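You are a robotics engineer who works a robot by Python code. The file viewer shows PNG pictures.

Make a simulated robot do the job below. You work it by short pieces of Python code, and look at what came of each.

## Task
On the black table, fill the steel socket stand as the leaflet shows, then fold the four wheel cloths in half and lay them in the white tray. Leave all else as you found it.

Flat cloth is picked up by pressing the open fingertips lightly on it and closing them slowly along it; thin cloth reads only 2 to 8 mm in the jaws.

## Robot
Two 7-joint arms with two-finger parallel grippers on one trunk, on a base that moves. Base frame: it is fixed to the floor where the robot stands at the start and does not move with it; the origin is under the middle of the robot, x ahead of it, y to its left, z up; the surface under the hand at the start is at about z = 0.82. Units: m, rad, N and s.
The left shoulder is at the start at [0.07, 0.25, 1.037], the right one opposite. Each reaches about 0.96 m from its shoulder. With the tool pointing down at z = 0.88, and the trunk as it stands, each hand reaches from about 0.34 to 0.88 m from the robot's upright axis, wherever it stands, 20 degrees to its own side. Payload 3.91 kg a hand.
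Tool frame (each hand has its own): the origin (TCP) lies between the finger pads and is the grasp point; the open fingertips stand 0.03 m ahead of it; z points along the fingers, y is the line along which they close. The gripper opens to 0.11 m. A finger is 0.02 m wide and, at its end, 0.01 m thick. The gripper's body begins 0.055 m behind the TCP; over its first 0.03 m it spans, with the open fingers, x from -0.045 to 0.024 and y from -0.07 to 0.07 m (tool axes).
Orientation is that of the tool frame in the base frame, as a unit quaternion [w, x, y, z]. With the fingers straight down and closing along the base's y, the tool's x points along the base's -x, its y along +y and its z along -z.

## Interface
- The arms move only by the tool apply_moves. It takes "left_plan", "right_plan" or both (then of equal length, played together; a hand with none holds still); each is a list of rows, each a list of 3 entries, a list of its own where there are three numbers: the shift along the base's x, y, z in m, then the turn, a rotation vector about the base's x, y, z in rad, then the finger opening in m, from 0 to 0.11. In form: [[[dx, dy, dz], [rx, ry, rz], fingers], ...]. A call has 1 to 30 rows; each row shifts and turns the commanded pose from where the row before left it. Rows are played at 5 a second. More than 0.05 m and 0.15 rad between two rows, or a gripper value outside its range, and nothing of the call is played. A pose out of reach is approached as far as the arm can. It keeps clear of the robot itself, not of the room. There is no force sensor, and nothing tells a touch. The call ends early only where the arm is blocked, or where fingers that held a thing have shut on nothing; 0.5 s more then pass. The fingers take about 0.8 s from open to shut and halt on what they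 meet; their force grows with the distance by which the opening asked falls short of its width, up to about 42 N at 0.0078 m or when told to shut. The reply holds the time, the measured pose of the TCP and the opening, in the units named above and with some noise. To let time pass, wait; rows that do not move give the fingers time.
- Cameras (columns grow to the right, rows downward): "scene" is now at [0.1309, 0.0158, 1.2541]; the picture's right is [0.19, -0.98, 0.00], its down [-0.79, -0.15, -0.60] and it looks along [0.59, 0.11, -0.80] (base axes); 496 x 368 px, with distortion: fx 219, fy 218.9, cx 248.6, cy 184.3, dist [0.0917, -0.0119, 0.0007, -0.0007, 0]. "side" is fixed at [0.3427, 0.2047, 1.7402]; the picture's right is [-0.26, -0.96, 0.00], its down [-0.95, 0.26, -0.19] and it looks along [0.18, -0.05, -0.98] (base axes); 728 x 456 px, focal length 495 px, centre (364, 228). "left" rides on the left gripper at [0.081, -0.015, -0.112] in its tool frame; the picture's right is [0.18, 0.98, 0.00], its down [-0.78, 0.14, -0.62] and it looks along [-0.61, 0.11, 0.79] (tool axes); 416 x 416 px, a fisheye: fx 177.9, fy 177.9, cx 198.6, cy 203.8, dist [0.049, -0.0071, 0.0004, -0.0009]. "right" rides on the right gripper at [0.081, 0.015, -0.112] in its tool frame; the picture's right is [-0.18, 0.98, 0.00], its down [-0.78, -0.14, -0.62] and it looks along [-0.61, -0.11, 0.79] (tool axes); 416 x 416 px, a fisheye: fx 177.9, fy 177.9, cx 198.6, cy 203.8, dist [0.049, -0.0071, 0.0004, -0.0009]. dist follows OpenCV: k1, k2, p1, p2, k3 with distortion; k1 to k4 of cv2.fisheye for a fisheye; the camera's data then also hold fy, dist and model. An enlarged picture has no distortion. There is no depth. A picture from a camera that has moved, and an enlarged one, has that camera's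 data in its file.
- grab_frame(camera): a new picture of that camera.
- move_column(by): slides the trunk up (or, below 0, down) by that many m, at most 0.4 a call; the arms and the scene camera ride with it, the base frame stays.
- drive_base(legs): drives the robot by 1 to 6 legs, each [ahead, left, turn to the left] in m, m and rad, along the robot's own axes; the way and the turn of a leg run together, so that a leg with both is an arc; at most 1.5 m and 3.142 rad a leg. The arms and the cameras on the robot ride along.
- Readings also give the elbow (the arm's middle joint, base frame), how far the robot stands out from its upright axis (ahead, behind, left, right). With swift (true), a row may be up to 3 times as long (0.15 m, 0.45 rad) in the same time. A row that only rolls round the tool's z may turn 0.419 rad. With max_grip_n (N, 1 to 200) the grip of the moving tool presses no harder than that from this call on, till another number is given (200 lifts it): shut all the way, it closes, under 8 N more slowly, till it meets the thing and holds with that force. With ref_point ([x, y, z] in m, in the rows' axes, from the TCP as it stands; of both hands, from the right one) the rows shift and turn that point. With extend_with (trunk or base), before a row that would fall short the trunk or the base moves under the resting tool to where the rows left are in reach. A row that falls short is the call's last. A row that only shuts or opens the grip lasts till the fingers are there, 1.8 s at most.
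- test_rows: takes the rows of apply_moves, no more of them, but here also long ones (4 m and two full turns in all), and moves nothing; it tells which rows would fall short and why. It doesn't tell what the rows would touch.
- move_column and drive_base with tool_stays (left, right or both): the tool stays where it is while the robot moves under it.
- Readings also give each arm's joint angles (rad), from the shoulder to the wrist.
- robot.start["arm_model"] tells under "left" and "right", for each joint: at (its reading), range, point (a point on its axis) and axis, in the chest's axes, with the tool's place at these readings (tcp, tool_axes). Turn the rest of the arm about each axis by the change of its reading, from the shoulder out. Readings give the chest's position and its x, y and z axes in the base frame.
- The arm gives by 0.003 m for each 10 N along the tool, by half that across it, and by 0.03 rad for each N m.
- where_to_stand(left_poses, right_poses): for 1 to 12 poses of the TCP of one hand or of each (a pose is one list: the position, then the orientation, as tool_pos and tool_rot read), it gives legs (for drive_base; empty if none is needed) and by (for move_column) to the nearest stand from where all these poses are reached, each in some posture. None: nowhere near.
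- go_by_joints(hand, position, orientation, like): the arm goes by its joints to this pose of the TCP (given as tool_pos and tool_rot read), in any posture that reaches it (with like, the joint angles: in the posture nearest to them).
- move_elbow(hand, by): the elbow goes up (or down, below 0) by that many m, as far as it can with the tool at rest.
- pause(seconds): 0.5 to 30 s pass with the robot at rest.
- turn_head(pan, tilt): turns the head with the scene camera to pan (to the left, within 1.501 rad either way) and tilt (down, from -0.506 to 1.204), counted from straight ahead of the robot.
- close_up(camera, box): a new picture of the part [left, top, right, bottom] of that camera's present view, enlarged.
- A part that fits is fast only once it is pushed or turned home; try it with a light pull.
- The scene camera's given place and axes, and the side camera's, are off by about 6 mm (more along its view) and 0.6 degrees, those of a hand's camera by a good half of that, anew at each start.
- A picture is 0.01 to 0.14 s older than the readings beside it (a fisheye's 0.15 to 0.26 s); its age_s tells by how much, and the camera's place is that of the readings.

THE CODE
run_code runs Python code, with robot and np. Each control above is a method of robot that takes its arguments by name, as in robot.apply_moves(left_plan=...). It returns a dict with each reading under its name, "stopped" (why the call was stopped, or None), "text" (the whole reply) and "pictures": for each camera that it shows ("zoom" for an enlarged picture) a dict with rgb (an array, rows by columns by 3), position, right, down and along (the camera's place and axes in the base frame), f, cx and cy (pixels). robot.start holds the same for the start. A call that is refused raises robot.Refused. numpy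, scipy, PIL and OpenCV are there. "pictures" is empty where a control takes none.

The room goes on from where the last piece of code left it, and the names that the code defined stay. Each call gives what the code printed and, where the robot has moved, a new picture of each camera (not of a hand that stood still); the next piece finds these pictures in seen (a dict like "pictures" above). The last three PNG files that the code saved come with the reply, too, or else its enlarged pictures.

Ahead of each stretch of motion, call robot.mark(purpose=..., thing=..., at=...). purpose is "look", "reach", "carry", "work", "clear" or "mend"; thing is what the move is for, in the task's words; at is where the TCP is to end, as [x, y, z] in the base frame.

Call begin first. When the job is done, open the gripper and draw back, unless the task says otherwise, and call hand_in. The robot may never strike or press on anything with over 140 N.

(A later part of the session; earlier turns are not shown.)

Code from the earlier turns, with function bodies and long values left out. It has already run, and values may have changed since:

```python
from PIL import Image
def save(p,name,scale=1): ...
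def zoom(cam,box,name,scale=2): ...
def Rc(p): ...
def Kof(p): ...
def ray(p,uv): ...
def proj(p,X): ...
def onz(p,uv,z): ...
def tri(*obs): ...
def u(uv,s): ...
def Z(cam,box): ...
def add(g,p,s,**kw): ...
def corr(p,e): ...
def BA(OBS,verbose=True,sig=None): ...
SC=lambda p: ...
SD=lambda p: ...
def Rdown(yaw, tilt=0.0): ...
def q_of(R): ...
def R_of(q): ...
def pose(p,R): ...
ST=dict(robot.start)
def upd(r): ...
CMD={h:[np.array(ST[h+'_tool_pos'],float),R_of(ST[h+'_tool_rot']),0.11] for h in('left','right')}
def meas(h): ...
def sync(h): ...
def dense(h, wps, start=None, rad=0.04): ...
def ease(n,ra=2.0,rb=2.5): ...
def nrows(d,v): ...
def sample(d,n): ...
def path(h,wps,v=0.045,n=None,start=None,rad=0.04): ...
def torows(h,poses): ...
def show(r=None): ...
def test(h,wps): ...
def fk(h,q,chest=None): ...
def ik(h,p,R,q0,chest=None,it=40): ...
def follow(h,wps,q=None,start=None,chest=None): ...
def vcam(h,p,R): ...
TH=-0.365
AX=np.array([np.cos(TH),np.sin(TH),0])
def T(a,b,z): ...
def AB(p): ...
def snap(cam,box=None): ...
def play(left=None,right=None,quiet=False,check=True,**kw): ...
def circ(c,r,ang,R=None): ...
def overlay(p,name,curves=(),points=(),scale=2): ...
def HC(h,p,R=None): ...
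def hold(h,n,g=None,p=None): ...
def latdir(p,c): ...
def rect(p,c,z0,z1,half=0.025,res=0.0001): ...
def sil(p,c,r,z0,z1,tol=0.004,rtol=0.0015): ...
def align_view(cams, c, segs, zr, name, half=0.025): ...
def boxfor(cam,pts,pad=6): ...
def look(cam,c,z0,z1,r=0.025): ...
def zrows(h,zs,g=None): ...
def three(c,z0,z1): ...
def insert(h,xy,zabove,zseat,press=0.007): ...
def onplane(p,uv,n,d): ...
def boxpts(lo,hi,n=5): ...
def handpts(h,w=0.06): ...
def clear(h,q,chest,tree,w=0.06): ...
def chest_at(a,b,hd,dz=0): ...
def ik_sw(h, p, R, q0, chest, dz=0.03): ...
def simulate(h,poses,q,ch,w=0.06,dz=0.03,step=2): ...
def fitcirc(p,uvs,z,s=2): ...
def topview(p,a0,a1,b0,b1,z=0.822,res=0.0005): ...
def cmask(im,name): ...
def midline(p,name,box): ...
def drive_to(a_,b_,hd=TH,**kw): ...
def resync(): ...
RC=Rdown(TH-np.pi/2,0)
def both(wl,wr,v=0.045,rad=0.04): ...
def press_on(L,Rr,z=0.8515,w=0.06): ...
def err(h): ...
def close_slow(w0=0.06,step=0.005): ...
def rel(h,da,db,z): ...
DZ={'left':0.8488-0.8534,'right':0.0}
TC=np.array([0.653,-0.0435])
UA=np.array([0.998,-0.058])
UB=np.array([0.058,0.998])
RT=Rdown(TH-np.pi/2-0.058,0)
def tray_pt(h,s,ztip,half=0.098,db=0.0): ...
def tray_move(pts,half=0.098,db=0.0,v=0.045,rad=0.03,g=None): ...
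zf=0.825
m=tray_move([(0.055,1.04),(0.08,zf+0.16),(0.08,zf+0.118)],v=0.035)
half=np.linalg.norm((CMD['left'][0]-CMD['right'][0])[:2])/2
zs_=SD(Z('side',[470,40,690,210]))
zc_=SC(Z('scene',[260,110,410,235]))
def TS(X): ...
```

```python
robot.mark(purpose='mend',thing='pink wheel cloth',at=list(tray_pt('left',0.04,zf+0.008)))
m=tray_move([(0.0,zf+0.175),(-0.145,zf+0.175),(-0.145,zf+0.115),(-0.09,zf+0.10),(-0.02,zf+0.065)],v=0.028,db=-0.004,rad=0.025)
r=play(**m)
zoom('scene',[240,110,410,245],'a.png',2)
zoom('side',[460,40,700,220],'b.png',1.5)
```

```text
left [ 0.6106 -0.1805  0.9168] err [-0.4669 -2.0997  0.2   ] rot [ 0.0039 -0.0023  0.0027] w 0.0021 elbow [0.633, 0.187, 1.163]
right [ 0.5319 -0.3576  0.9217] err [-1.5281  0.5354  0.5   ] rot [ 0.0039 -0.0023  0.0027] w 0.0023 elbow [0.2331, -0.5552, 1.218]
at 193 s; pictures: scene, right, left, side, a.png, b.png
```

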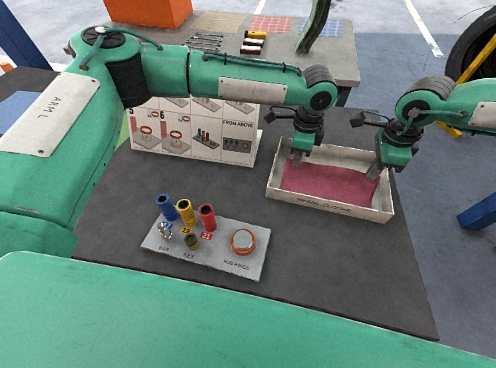

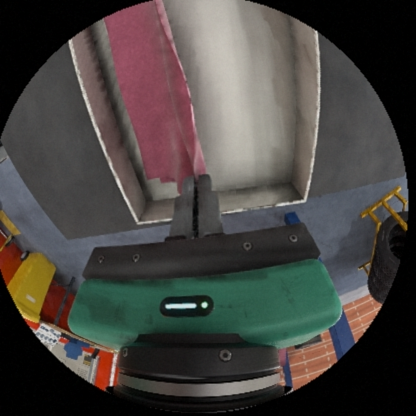

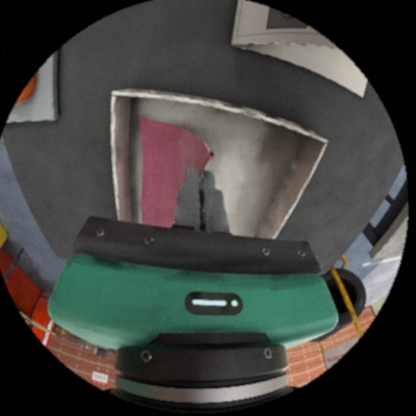

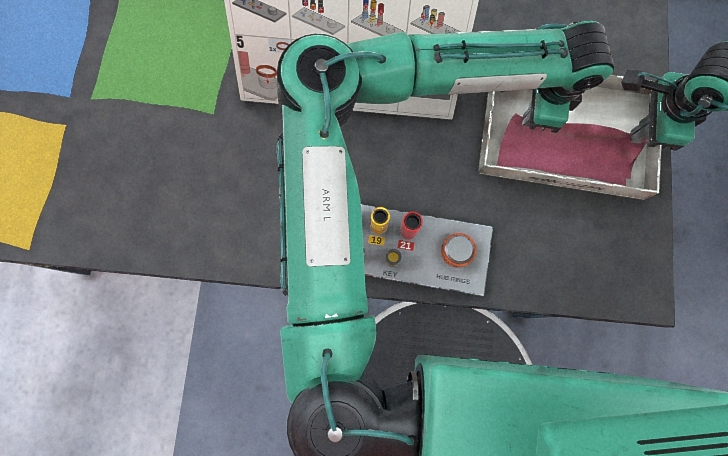

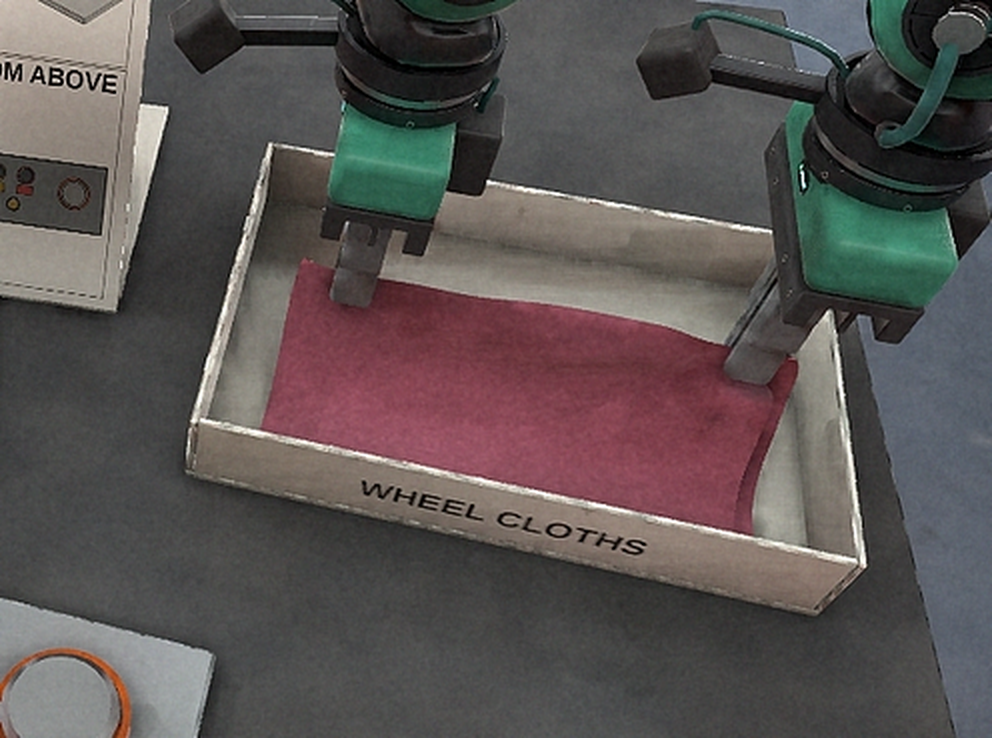

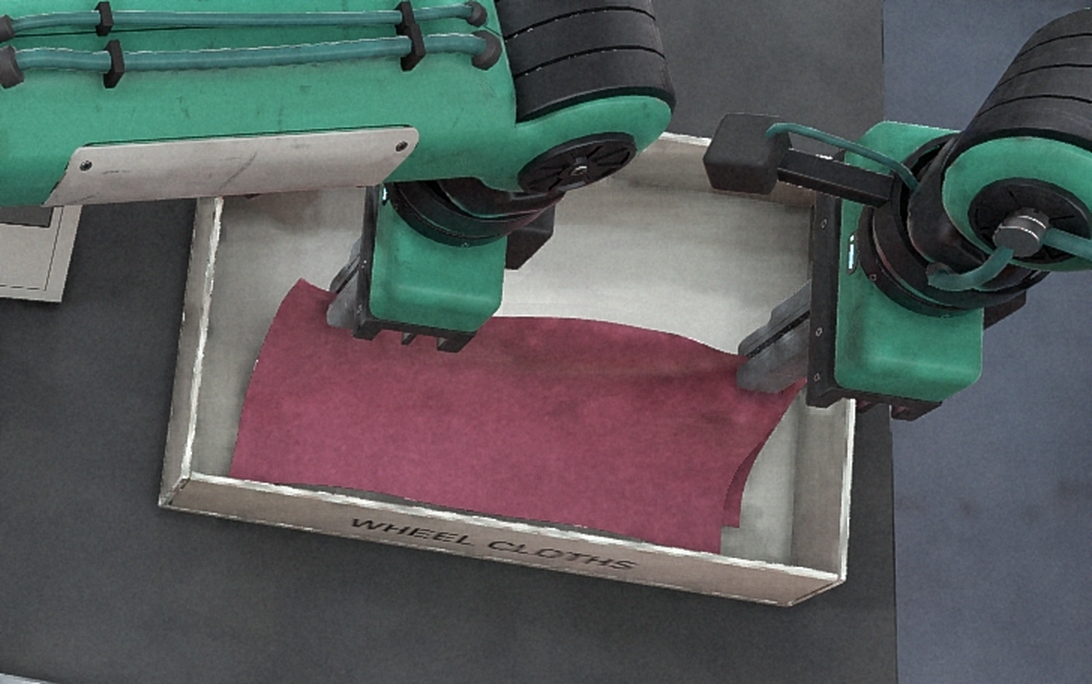

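```python
robot.mark(purpose='carry',thing='pink wheel cloth',at=list(tray_pt('left',0.042,zf+0.008)))
m=tray_move([(0.02,zf+0.033),(0.042,zf+0.008)],v=0.018,db=-0.004)
q=simulate('left',m['left'],np.array(ST['left_joint angles']),None,w=0.0,dz=0.05,step=10)
r=play(**m)
robot.mark(purpose='clear',thing='pink wheel cloth',at=list(T(0.49,0.18,1.0)))
r=play(left=hold('left',2,0.026),right=hold('right',2,0.026),check=False,quiet=True)
def home_pts(h,a_=0.47,bc=0.10,z=1.01): return T(a_,bc+(0.098 if h=='left' else -0.098),z+DZ[h])
m=both(*[[(tray_pt(h,0.058,zf+0.03,db=-0.004),RT,0.03),(tray_pt(h,0.045,zf+0.11,db=-0.004),RT,0.045),(home_pts(h),RC,0.06)] for h in('left','right')],v=0.04,rad=0.02)
q=simulate('left',m['left'],np.array(ST['left_joint angles']),None,w=0.03,dz=0.05,step=2)
r=play(**m)
zoom('scene',[240,110,410,245],'a.png',2)
zoom('side',[460,40,700,220],'b.png',1.5)
```

```text
[0.638 0.051 0.914] 0.0 [ 1.67  0.21 -1.78  1.55  1.67 -1.39 -0.32] hand 0.1 other 0.057
[0.696 0.048 0.86 ] 0.0 [ 1.6   0.13 -1.85  1.3   1.68 -1.31 -0.48] hand 0.032 other 0.047
left [ 0.6673 -0.2055  0.8591] err [-0.2832 -1.654  -0.5   ] rot [ 0.0039 -0.0023  0.0027] w 0.0021 elbow [0.6271, 0.158, 1.123]
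right [ 0.5895 -0.383   0.8655] err [-0.4443  0.5811  1.3   ] rot [ 0.0049 -0.004   0.0027] w 0.0023 elbow [0.2751, -0.5381, 1.1881]
[0.702 0.048 0.868] 0.0 [ 1.62  0.13 -1.85  1.28  1.69 -1.32 -0.5 ] hand 0.031 other 0.032
[0.704 0.047 0.932] 0.0 [ 1.69  0.14 -1.79  1.29  1.75 -1.41 -0.5 ] hand 0.056 other 0.046
[0.659 0.074 0.969] 0.0 [ 1.74  0.26 -1.73  1.52  1.74 -1.46 -0.38] hand 0.095 other 0.077
[0.594 0.117 0.982] 0.0 [ 1.76  0.41 -1.7   1.8   1.73 -1.48 -0.23] hand 0.105 other 0.083
[0.529 0.16  0.994] 0.0 [ 1.79  0.55 -1.68  2.05  1.74 -1.49 -0.11] hand 0.154 other 0.1
[0.477 0.194 1.004] 0.0 [ 1.82  0.66 -1.65  2.23  1.77 -1.51 -0.02] hand 0.204 other 0.13
[0.47  0.198 1.005] 0.0 [ 1.83  0.68 -1.65  2.25  1.78 -1.51 -0.01] hand 0.21 other 0.136
left [0.5098 0.0148 1.0046] err [ 0.0859 -2.3903 -0.8   ] rot [0.0044 0.0006 0.0024] w 0.0582 elbow [0.6189, 0.3679, 1.2158]
right [ 0.4383 -0.1654  1.0106] err [-1.4521  0.4979  0.6   ] rot [ 0.005  -0.0038 -0.0004] w 0.0584 elbow [0.287, -0.491, 1.298]
at 199 s; pictures: scene, right, left, side, a.png, b.png
```

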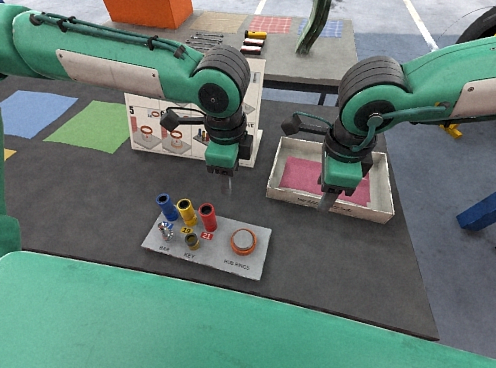

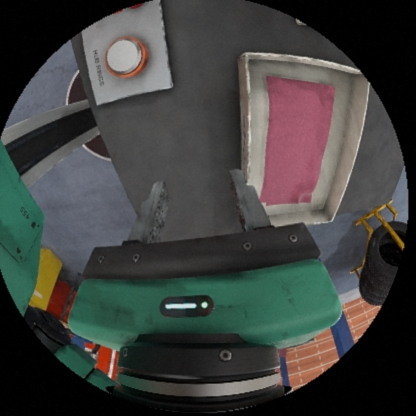

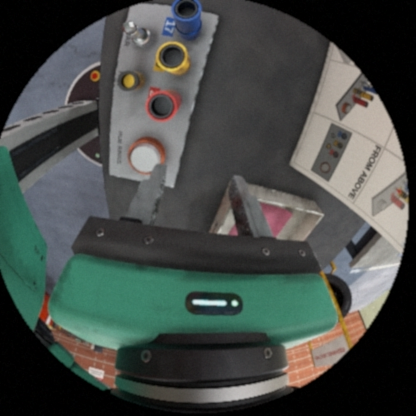

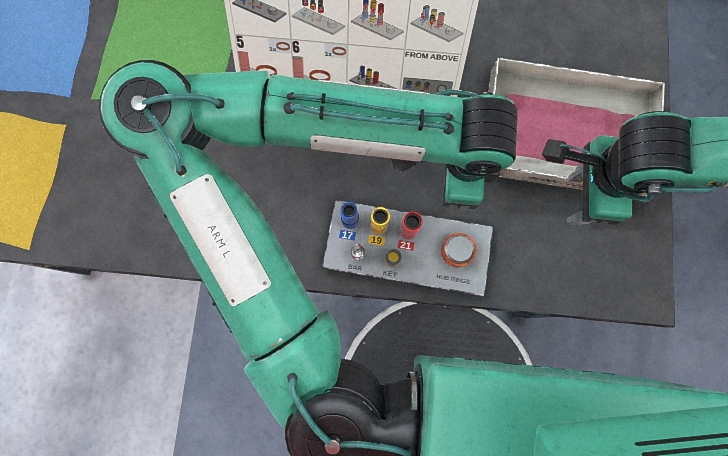

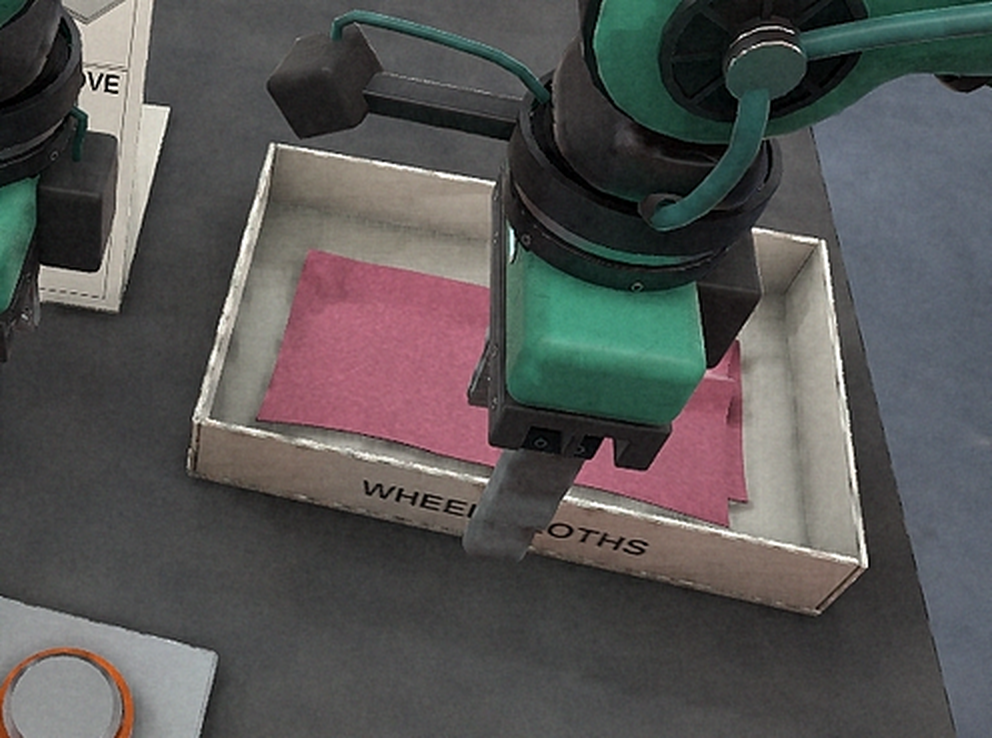

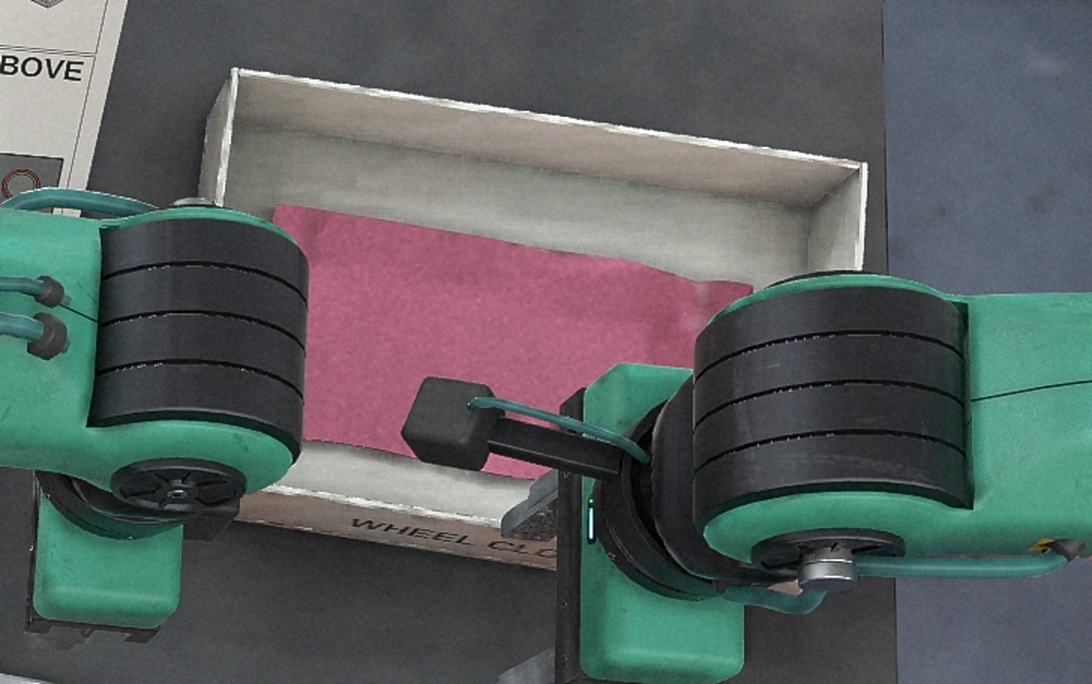

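```python
robot.mark(purpose='reach',thing='yellow wheel cloth',at=list(T(0.457,1.16,0.848)))
r=drive_to(0.06,1.01);resync()
for h in('left','right'): print(h,AB(CMD[h][0]))
def survey(name,box):
    fr=HC('right',robot.grab_frame(camera='right')['pictures']['right']);fl=HC('left',robot.grab_frame(camera='left')['pictures']['left'])
    print('right cam');i1=midline(fr,name,box);print('left cam');i2=midline(fl,name,box)
    Image.fromarray(np.hstack([i1,i2])).save('a.png')
survey('yellow',(0.29,0.61,0.9,1.23))
tp=SD(zoom('side',[470,45,680,205],'b.png',1.5))
```

```text
stopped None base [0.044 1.02 ] 0.04199999999999998 clock 204.6
left [0.4492 1.1473 1.0054]
right [0.4562 0.953  1.0105]
right cam
yellow b 0.9490 near 0.3185 far 0.5700 mid 0.4443
yellow b 0.9620 near 0.3180 far 0.5700 mid 0.4440
yellow b 0.9740 near 0.3200 far 0.5715 mid 0.4458
yellow b 1.0573 near 0.3280 far 0.5840 mid 0.4560
yellow b 1.1405 near 0.3340 far 0.5815 mid 0.4578
yellow b 1.1525 near 0.3340 far 0.5820 mid 0.4580
yellow b 1.1655 near 0.3330 far 0.5740 mid 0.4535
edges 0.9340000000000326 1.1805000000000054
left cam
yellow b 0.9400 near 0.3150 far 0.5690 mid 0.4420
yellow b 0.9530 near 0.3105 far 0.5695 mid 0.4400
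yellow b 0.9650 near 0.3120 far 0.5695 mid 0.4408
yellow b 1.0570 near 0.3215 far 0.5825 mid 0.4520
yellow b 1.1490 near 0.3285 far 0.5785 mid 0.4535
yellow b 1.1610 near 0.3275 far 0.5790 mid 0.4533
yellow b 1.1740 near 0.3260 far 0.5800 mid 0.4530
edges 0.9250000000000336 1.1890000000000045
at 205 s; pictures: scene, right, left, side, a.png, b.png
```

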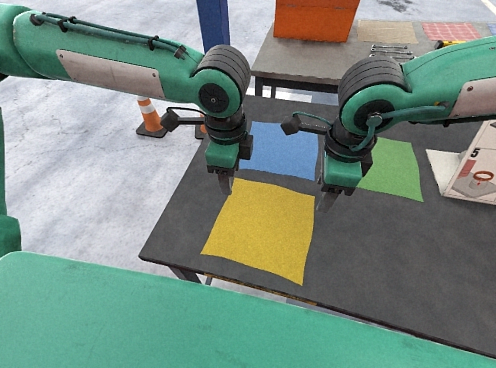

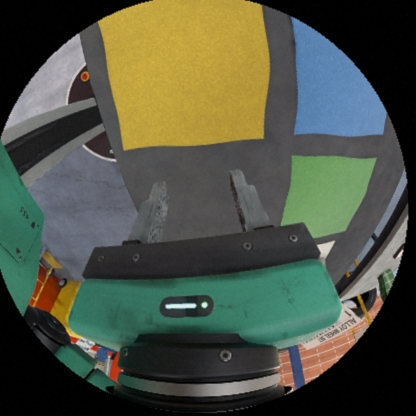

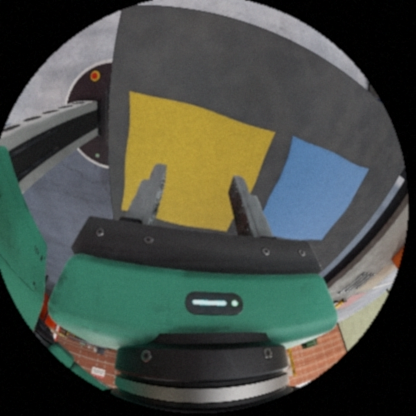

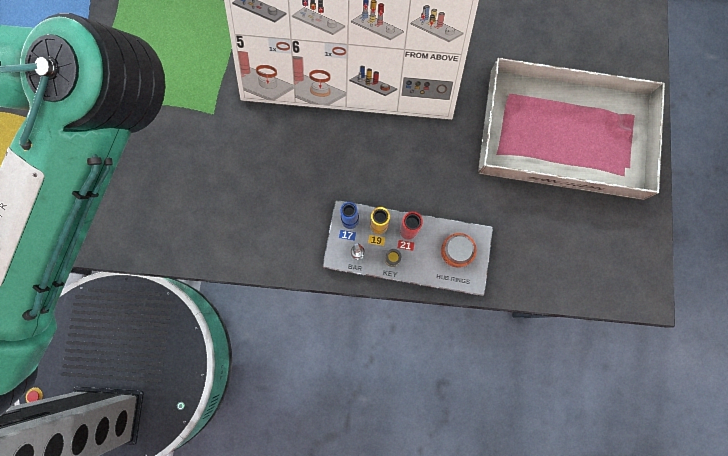

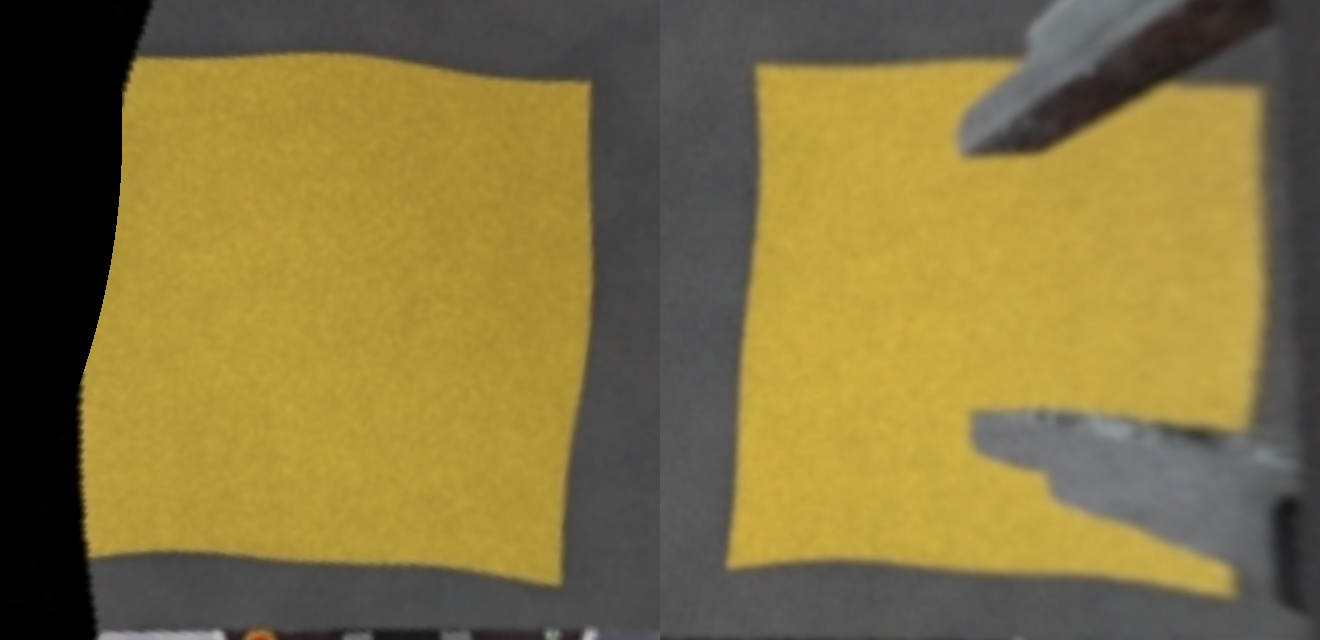

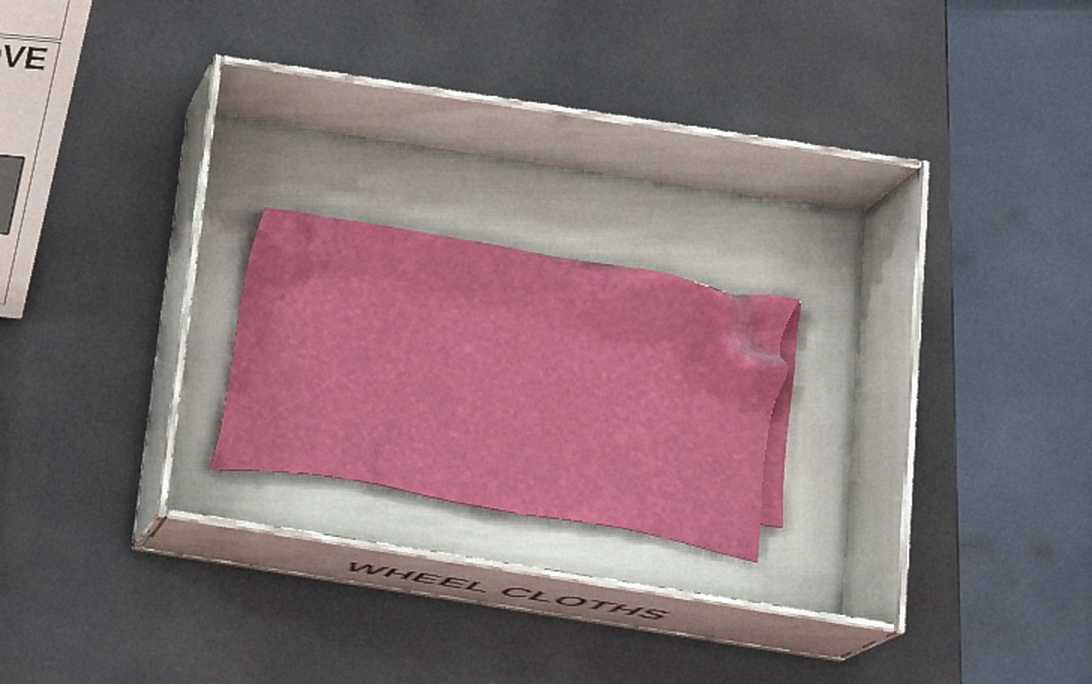

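```python
def press_on(L,Rr,Rh,zl=0.847,zr=0.8515,w=0.06,via=None):
    W={}
    for h,c,z in(('left',L,zl),('right',Rr,zr)):
        W[h]=(via[h] if via else [])+[(T(c[0],c[1],z+0.06),Rh,w),(T(c[0],c[1],z+0.009),)]
    m=both(W['left'],W['right'])
    for h,c,z in(('left',L,zl),('right',Rr,zr)): m[h]+=[(T(c[0],c[1],zz),Rh,w) for zz in(z+0.004,z)]
    return m
def settle_press(base={'left':-0.3,'right':0.0}):
    for it in range(3):
        e={h:err(h)[2]-base[h] for h in('left','right')}
        if all(1.2<v<3.2 for v in e.values()): return True
        mv={}
        for h,v in e.items():
            if not 1.2<v<3.2: mv[h]=zrows(h,[CMD[h][0][2]+(v-2.0)/1000 if v>0.6 else CMD[h][0][2]-0.0025])
        play(**mv,check=False)
    e={h:err(h)[2]-base[h] for h in('left','right')}
    return all(1.2<v<3.2 for v in e.values())
robot.mark(purpose='reach',thing='yellow wheel cloth',at=list(T(0.4533,1.161,0.848)))
r=play(**press_on((0.4533,1.161),(0.4448,0.963),RT))
if settle_press():
    DZ['left']=meas('left')[0][2]-meas('right')[0][2]
    robot.mark(purpose='work',thing='yellow wheel cloth',at=list(meas('left')[0]))
    r=close_slow()
zoom('left',[120,120,280,250],'a.png',1.5);zoom('right',[120,120,280,250],'b.png',1.5)
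```

```text
left [0.8382 0.9216 0.8488] err [ 0.3436 -1.1126  1.8   ] rot [ 0.0039 -0.0023 -0.0001] w 0.0582 elbow [0.9352, 1.2671, 1.1289]
right [0.7582 0.7414 0.8532] err [-1.0404  0.6099  1.7   ] rot [ 0.0011 -0.0017 -0.0001] w 0.0584 elbow [0.6881, 0.4208, 1.217]
left [0.8378 0.9217 0.8487] err [-0.0564 -1.0126  1.7   ] rot [ 0.0011 -0.0017 -0.0001] w 0.0021 elbow [0.935, 1.2682, 1.1289]
right [0.7579 0.7416 0.8532] err [-1.3404  0.8099  1.7   ] rot [ 0.0006  0.0028 -0.0018] w 0.0023 elbow [0.6881, 0.4208, 1.217]
at 211 s; pictures: scene, right, left, side, a.png, b.png
```

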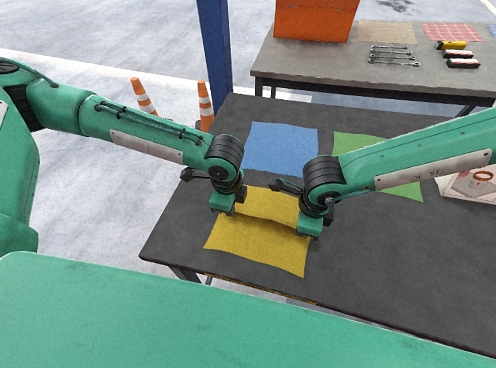

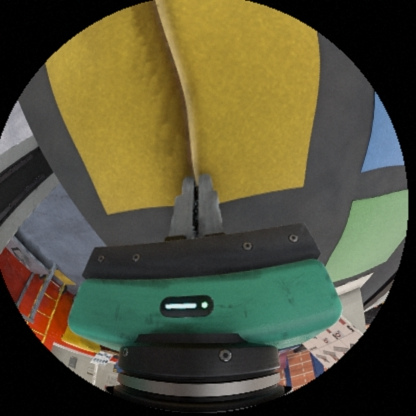

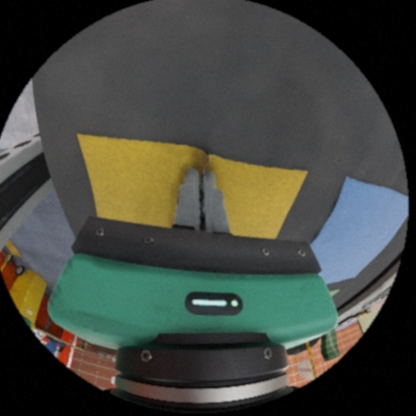

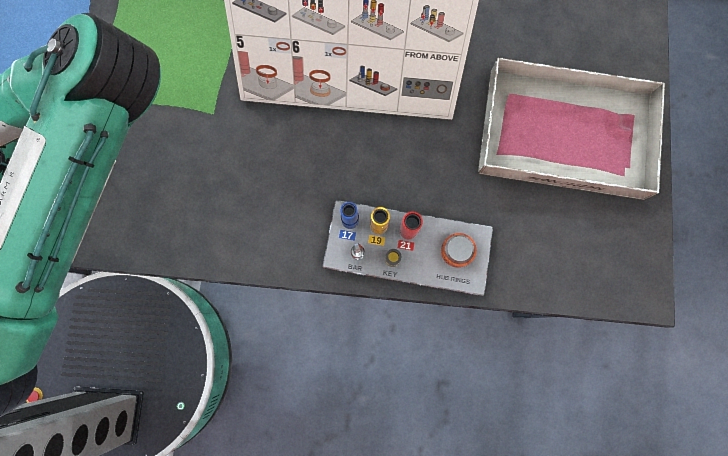

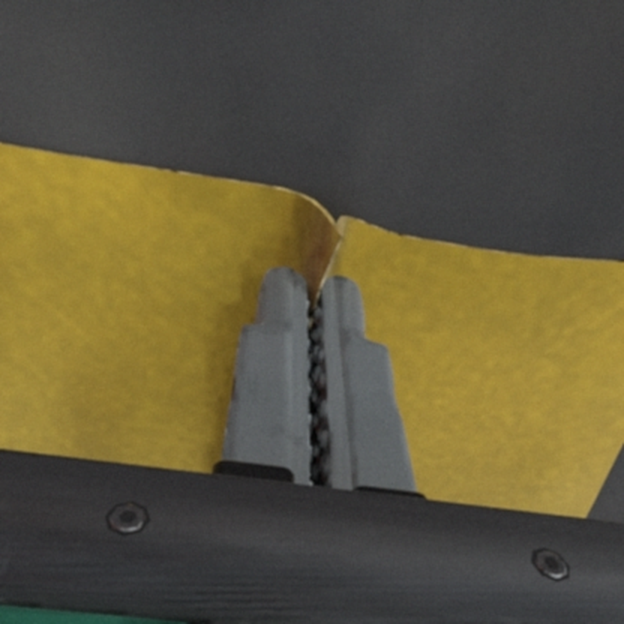

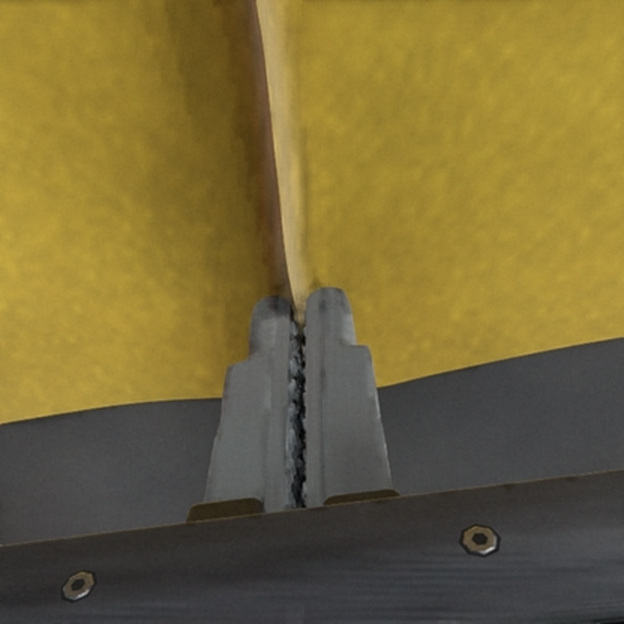

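```python
import inspect
robot.mark(purpose='work',thing='yellow wheel cloth',at=list(map(float,rel('right',0.065,0,1.09))))
m=both(*[[(rel(h,0,0,0.985+DZ[h]),),(rel(h,0.065,0,1.09+DZ[h]),)] for h in('left','right')],v=0.028)
play(**m)
```

```text
left [0.8989 0.8985 1.0851] err [ 0.3255 -1.0109 -0.5   ] rot [ 0.0049 -0.004   0.0027] w 0.0021 elbow [0.919, 1.267, 1.2449]
right [0.8193 0.7179 1.0905] err [-0.6585  0.3116  0.5   ] rot [-0.0006 -0.0028 -0.0001] w 0.0023 elbow [0.619, 0.407, 1.324]
at 214 s; pictures: scene, right, left, side
```

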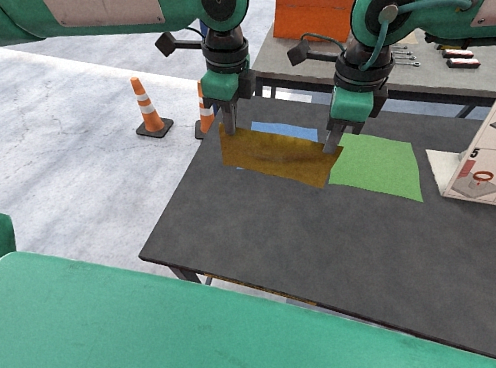

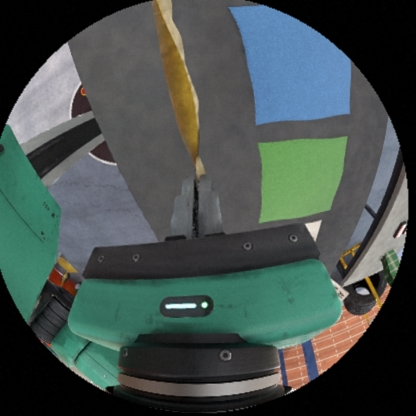

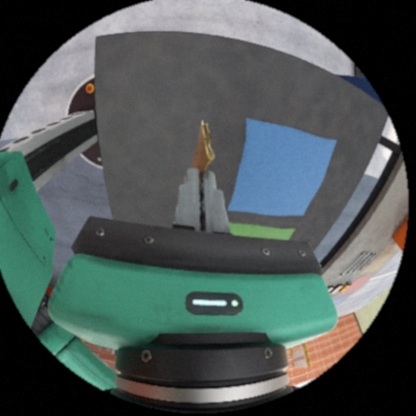

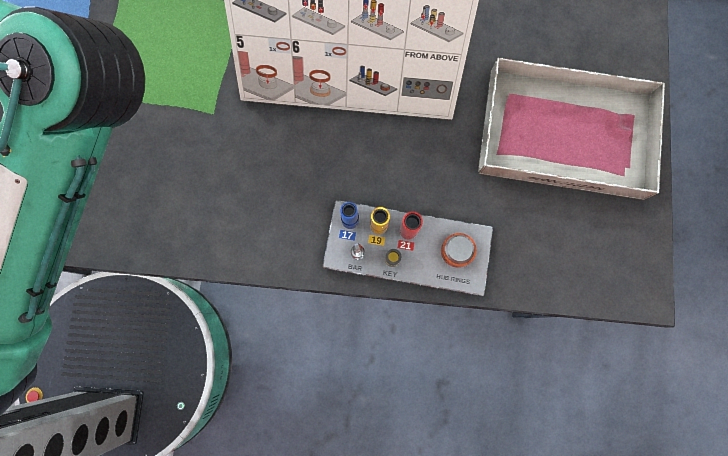

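```python
robot.mark(purpose='carry',thing='yellow wheel cloth',at=list(map(float,tray_pt('right',0.042,zf+0.010))))
drive_to(0.06,0.085);resync()
for h in('left','right'): print(h,AB(CMD[h][0]),(CMD[h][1]*RT.inv()).as_rotvec(),CMD[h][2])
print(np.linalg.norm((CMD['left'][0]-CMD['right'][0])[:2]))
```

```text
stopped None base [0.0522 0.081 ] -0.016000000000000014 clock 218.6
left [0.5319 0.1967 1.0859] [ 0.0037 -0.0033 -0.0542] 0.0
right [ 0.5126 -0.0001  1.0899] [-0.002  -0.0014 -0.0555] 0.0
0.1977453489140927
at 219 s; pictures: scene, right, left, side
```

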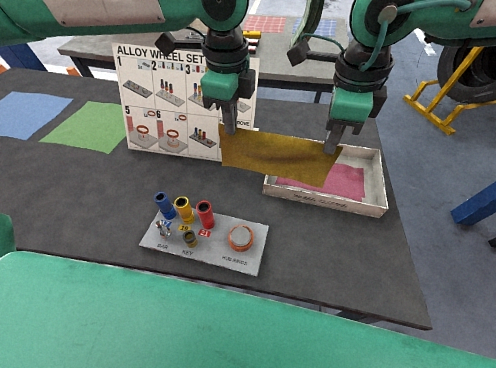

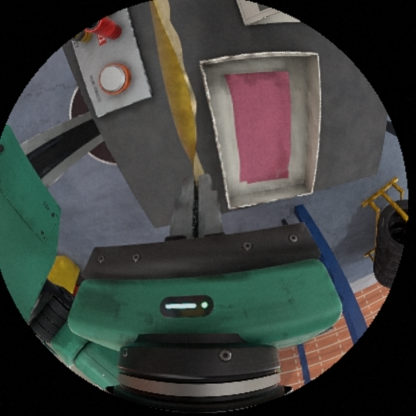

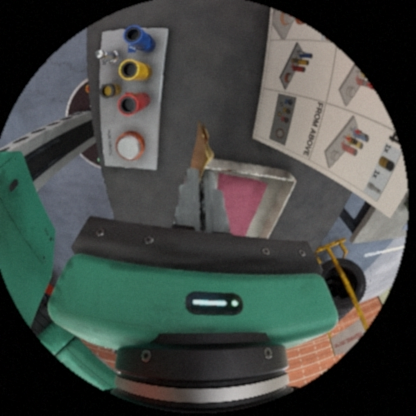

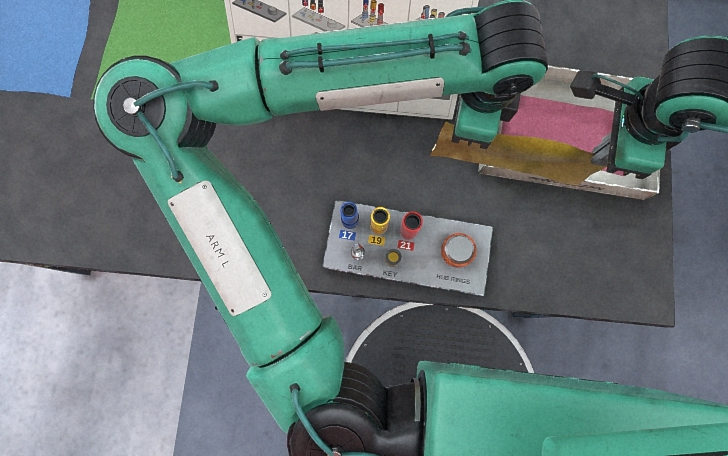

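```python
m=tray_move([(-0.145,zf+0.175),(-0.145,zf+0.115),(-0.09,zf+0.10),(-0.02,zf+0.066)],v=0.028,db=-0.004,rad=0.025)
print(len(m['left']))
play(**m)
z=zoom('scene',[240,110,410,236],'a.png',2)
```

```text
15
left [ 0.6117 -0.1784  0.9173] err [ 0.6331  0.0003 -0.5   ] rot [-0.0017 -0.0011 -0.0018] w 0.0021 elbow [0.628, 0.1902, 1.1659]
right [ 0.5326 -0.357   0.922 ] err [-0.8281  1.1354 -0.2   ] rot [ 0.0011 -0.0017 -0.0028] w 0.0023 elbow [0.2281, -0.5489, 1.213]
at 223 s; pictures: scene, right, left, side, a.png
```

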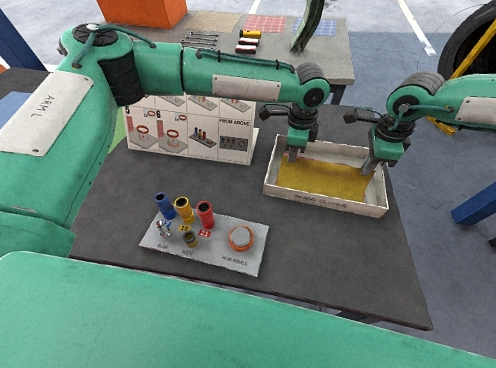

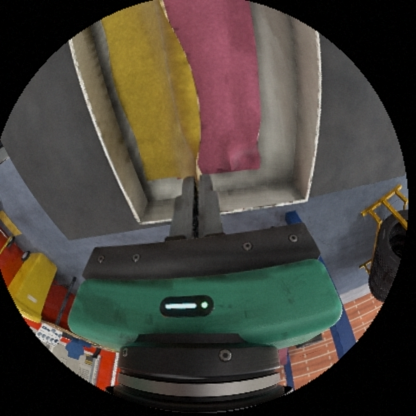

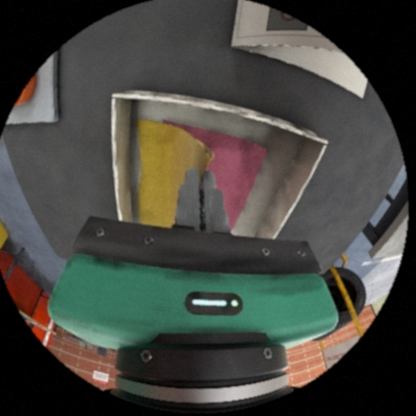

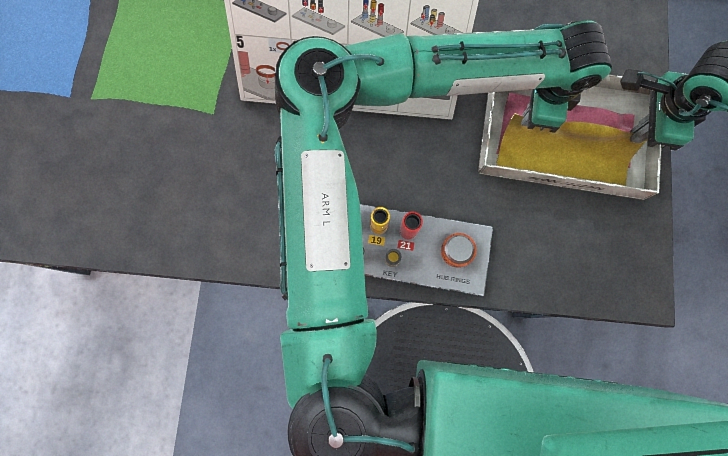

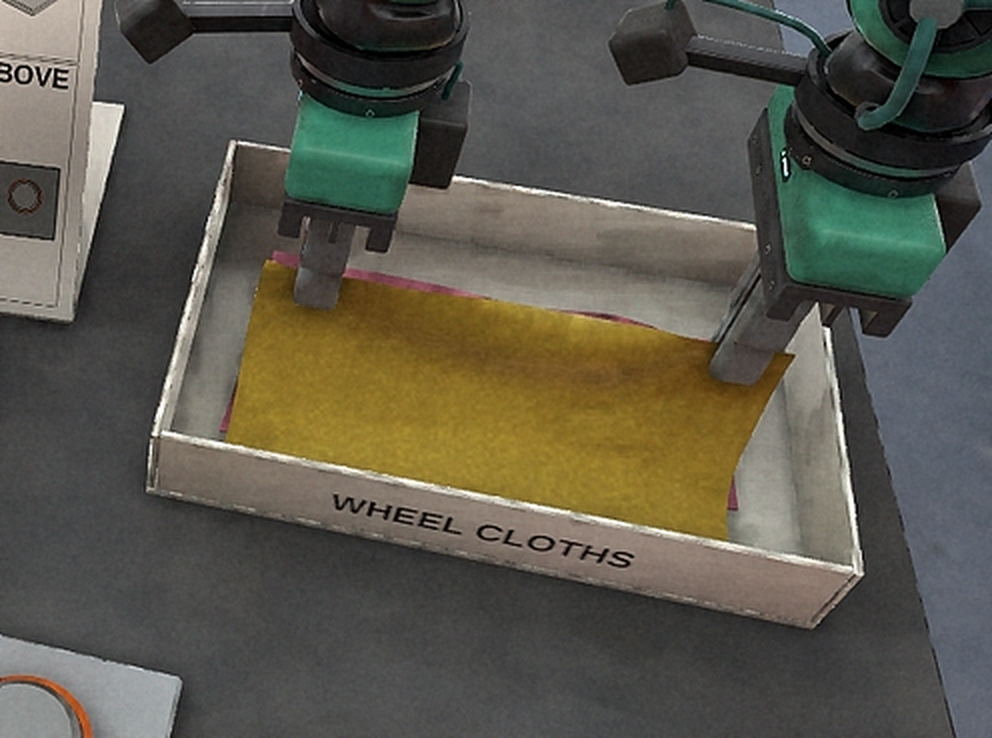

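```python
play(**tray_move([(0.02,zf+0.036),(0.042,zf+0.011)],v=0.018,db=-0.004))
robot.mark(purpose='clear',thing='yellow wheel cloth',at=list(map(float,home_pts('right'))))
play(left=hold('left',2,0.026),right=hold('right',2,0.026),check=False)
play(**both(*[[(tray_pt(h,0.058,zf+0.033,db=-0.004),RT,0.03),(tray_pt(h,0.045,zf+0.11,db=-0.004),RT,0.045),(home_pts(h),RC,0.06)] for h in('left','right')],v=0.04,rad=0.02))
z=zoom('scene',[240,110,410,236],'a.png',2)
z=zoom('side',[470,45,680,205],'b.png',2)
```

```text
left [ 0.6687 -0.2044  0.8621] err [ 1.1168 -0.554  -0.7   ] rot [-0.0023 -0.0039 -0.0001] w 0.0021 elbow [0.6219, 0.159, 1.1311]
right [ 0.5897 -0.3825  0.8677] err [-0.2443  1.0811  0.5   ] rot [ 0.0011 -0.0017 -0.0028] w 0.0023 elbow [0.269, -0.53, 1.1821]
left [ 0.6685 -0.2045  0.8621] err [ 0.9168 -0.654  -0.7   ] rot [-0.0017 -0.0011 -0.0018] w 0.026 elbow [0.6219, 0.159, 1.1311]
right [ 0.5894 -0.3823  0.867 ] err [-0.5443  1.2811 -0.2   ] rot [ 0.0011 -0.0017 -0.0028] w 0.0262 elbow [0.269, -0.53, 1.1821]
left [0.5109 0.0184 1.0052] err [ 1.1859  1.2097 -0.4   ] rot [-0.0033 -0.0023  0.004 ] w 0.0582 elbow [0.612, 0.3751, 1.2179]
right [ 0.4391 -0.1639  1.0103] err [-0.6521  1.9979  0.3   ] rot [-0.0016 -0.0011 -0.0032] w 0.0582 elbow [0.2798, -0.4871, 1.29]
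at 228 s; pictures: scene, right, left, side, a.png, b.png
```

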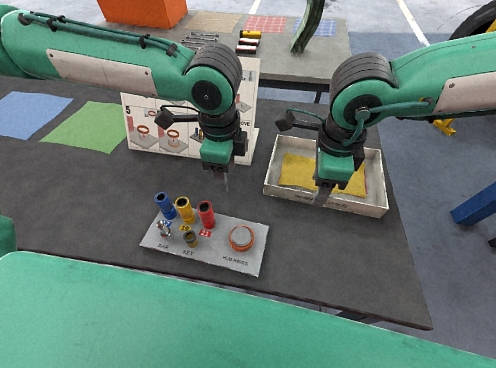

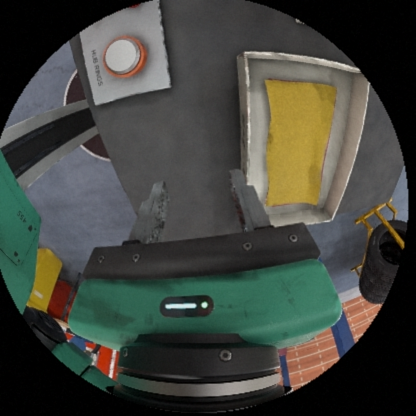

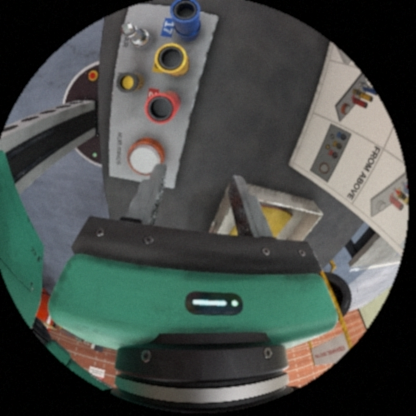

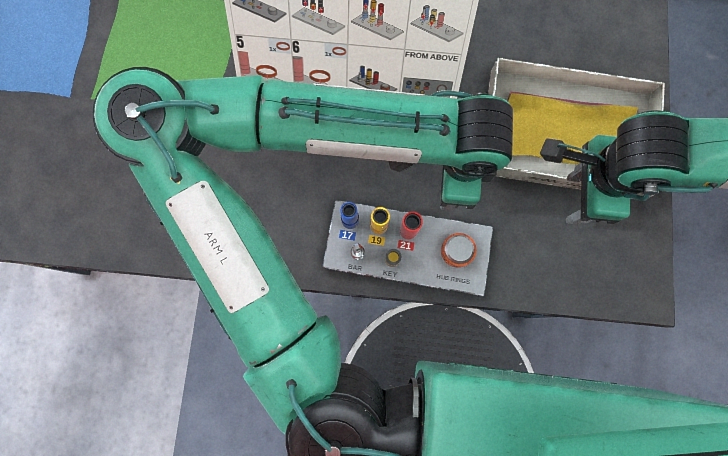

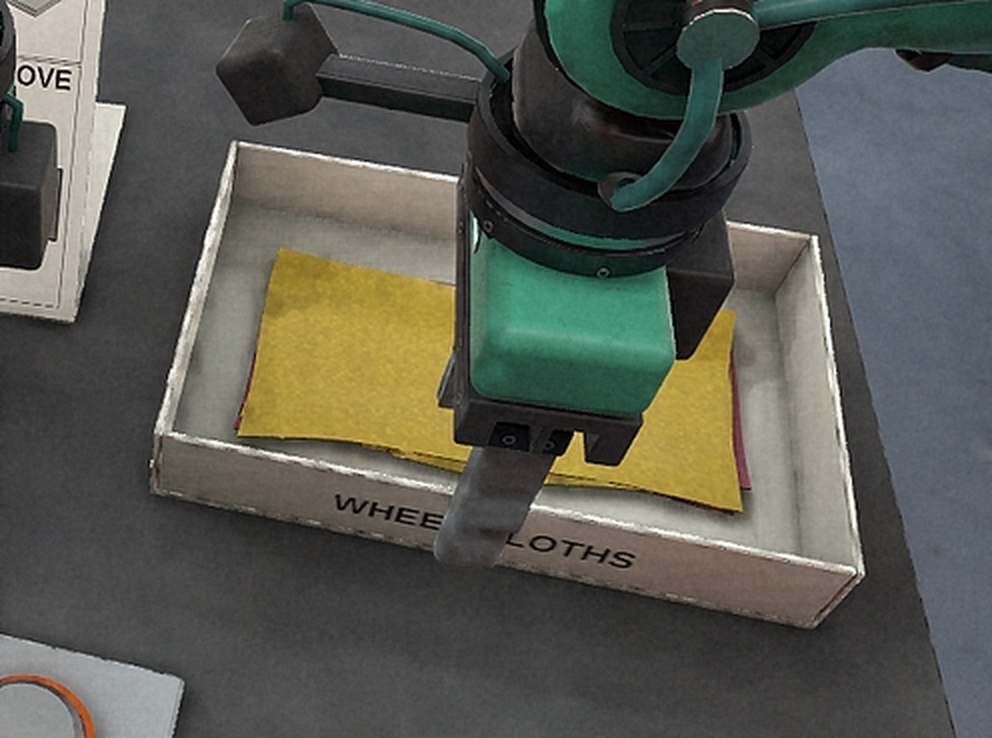

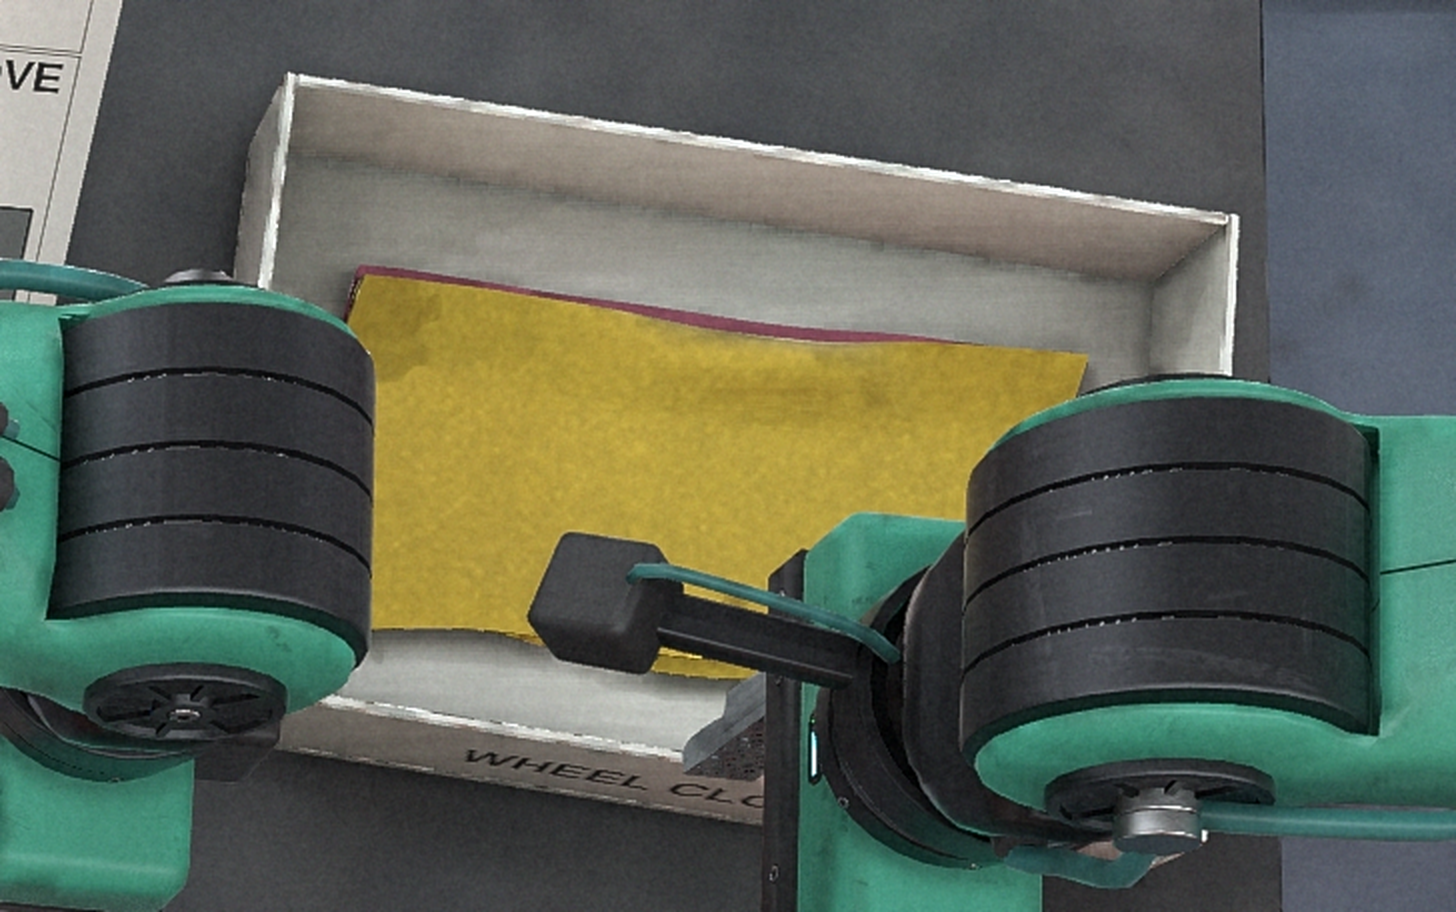

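```python
robot.mark(purpose='reach',thing='blue wheel cloth',at=list(map(float,T(0.755,0.972,0.8515))))
drive_to(0.075,1.01);resync()
for h in('left','right'): print(h,AB(CMD[h][0]),(CMD[h][1]*RC.inv()).as_rotvec(),CMD[h][2])
```

```text
stopped None base [0.0786 0.9854] -0.0030000000000000027 clock 233.0
left [0.4944 1.1056 1.0062] [-0.0043 -0.0003  0.0125] 0.06
right [0.4967 0.9086 1.0103] [-0.0018 -0.0003  0.0064] 0.06
at 233 s; pictures: scene, right, left, side
```

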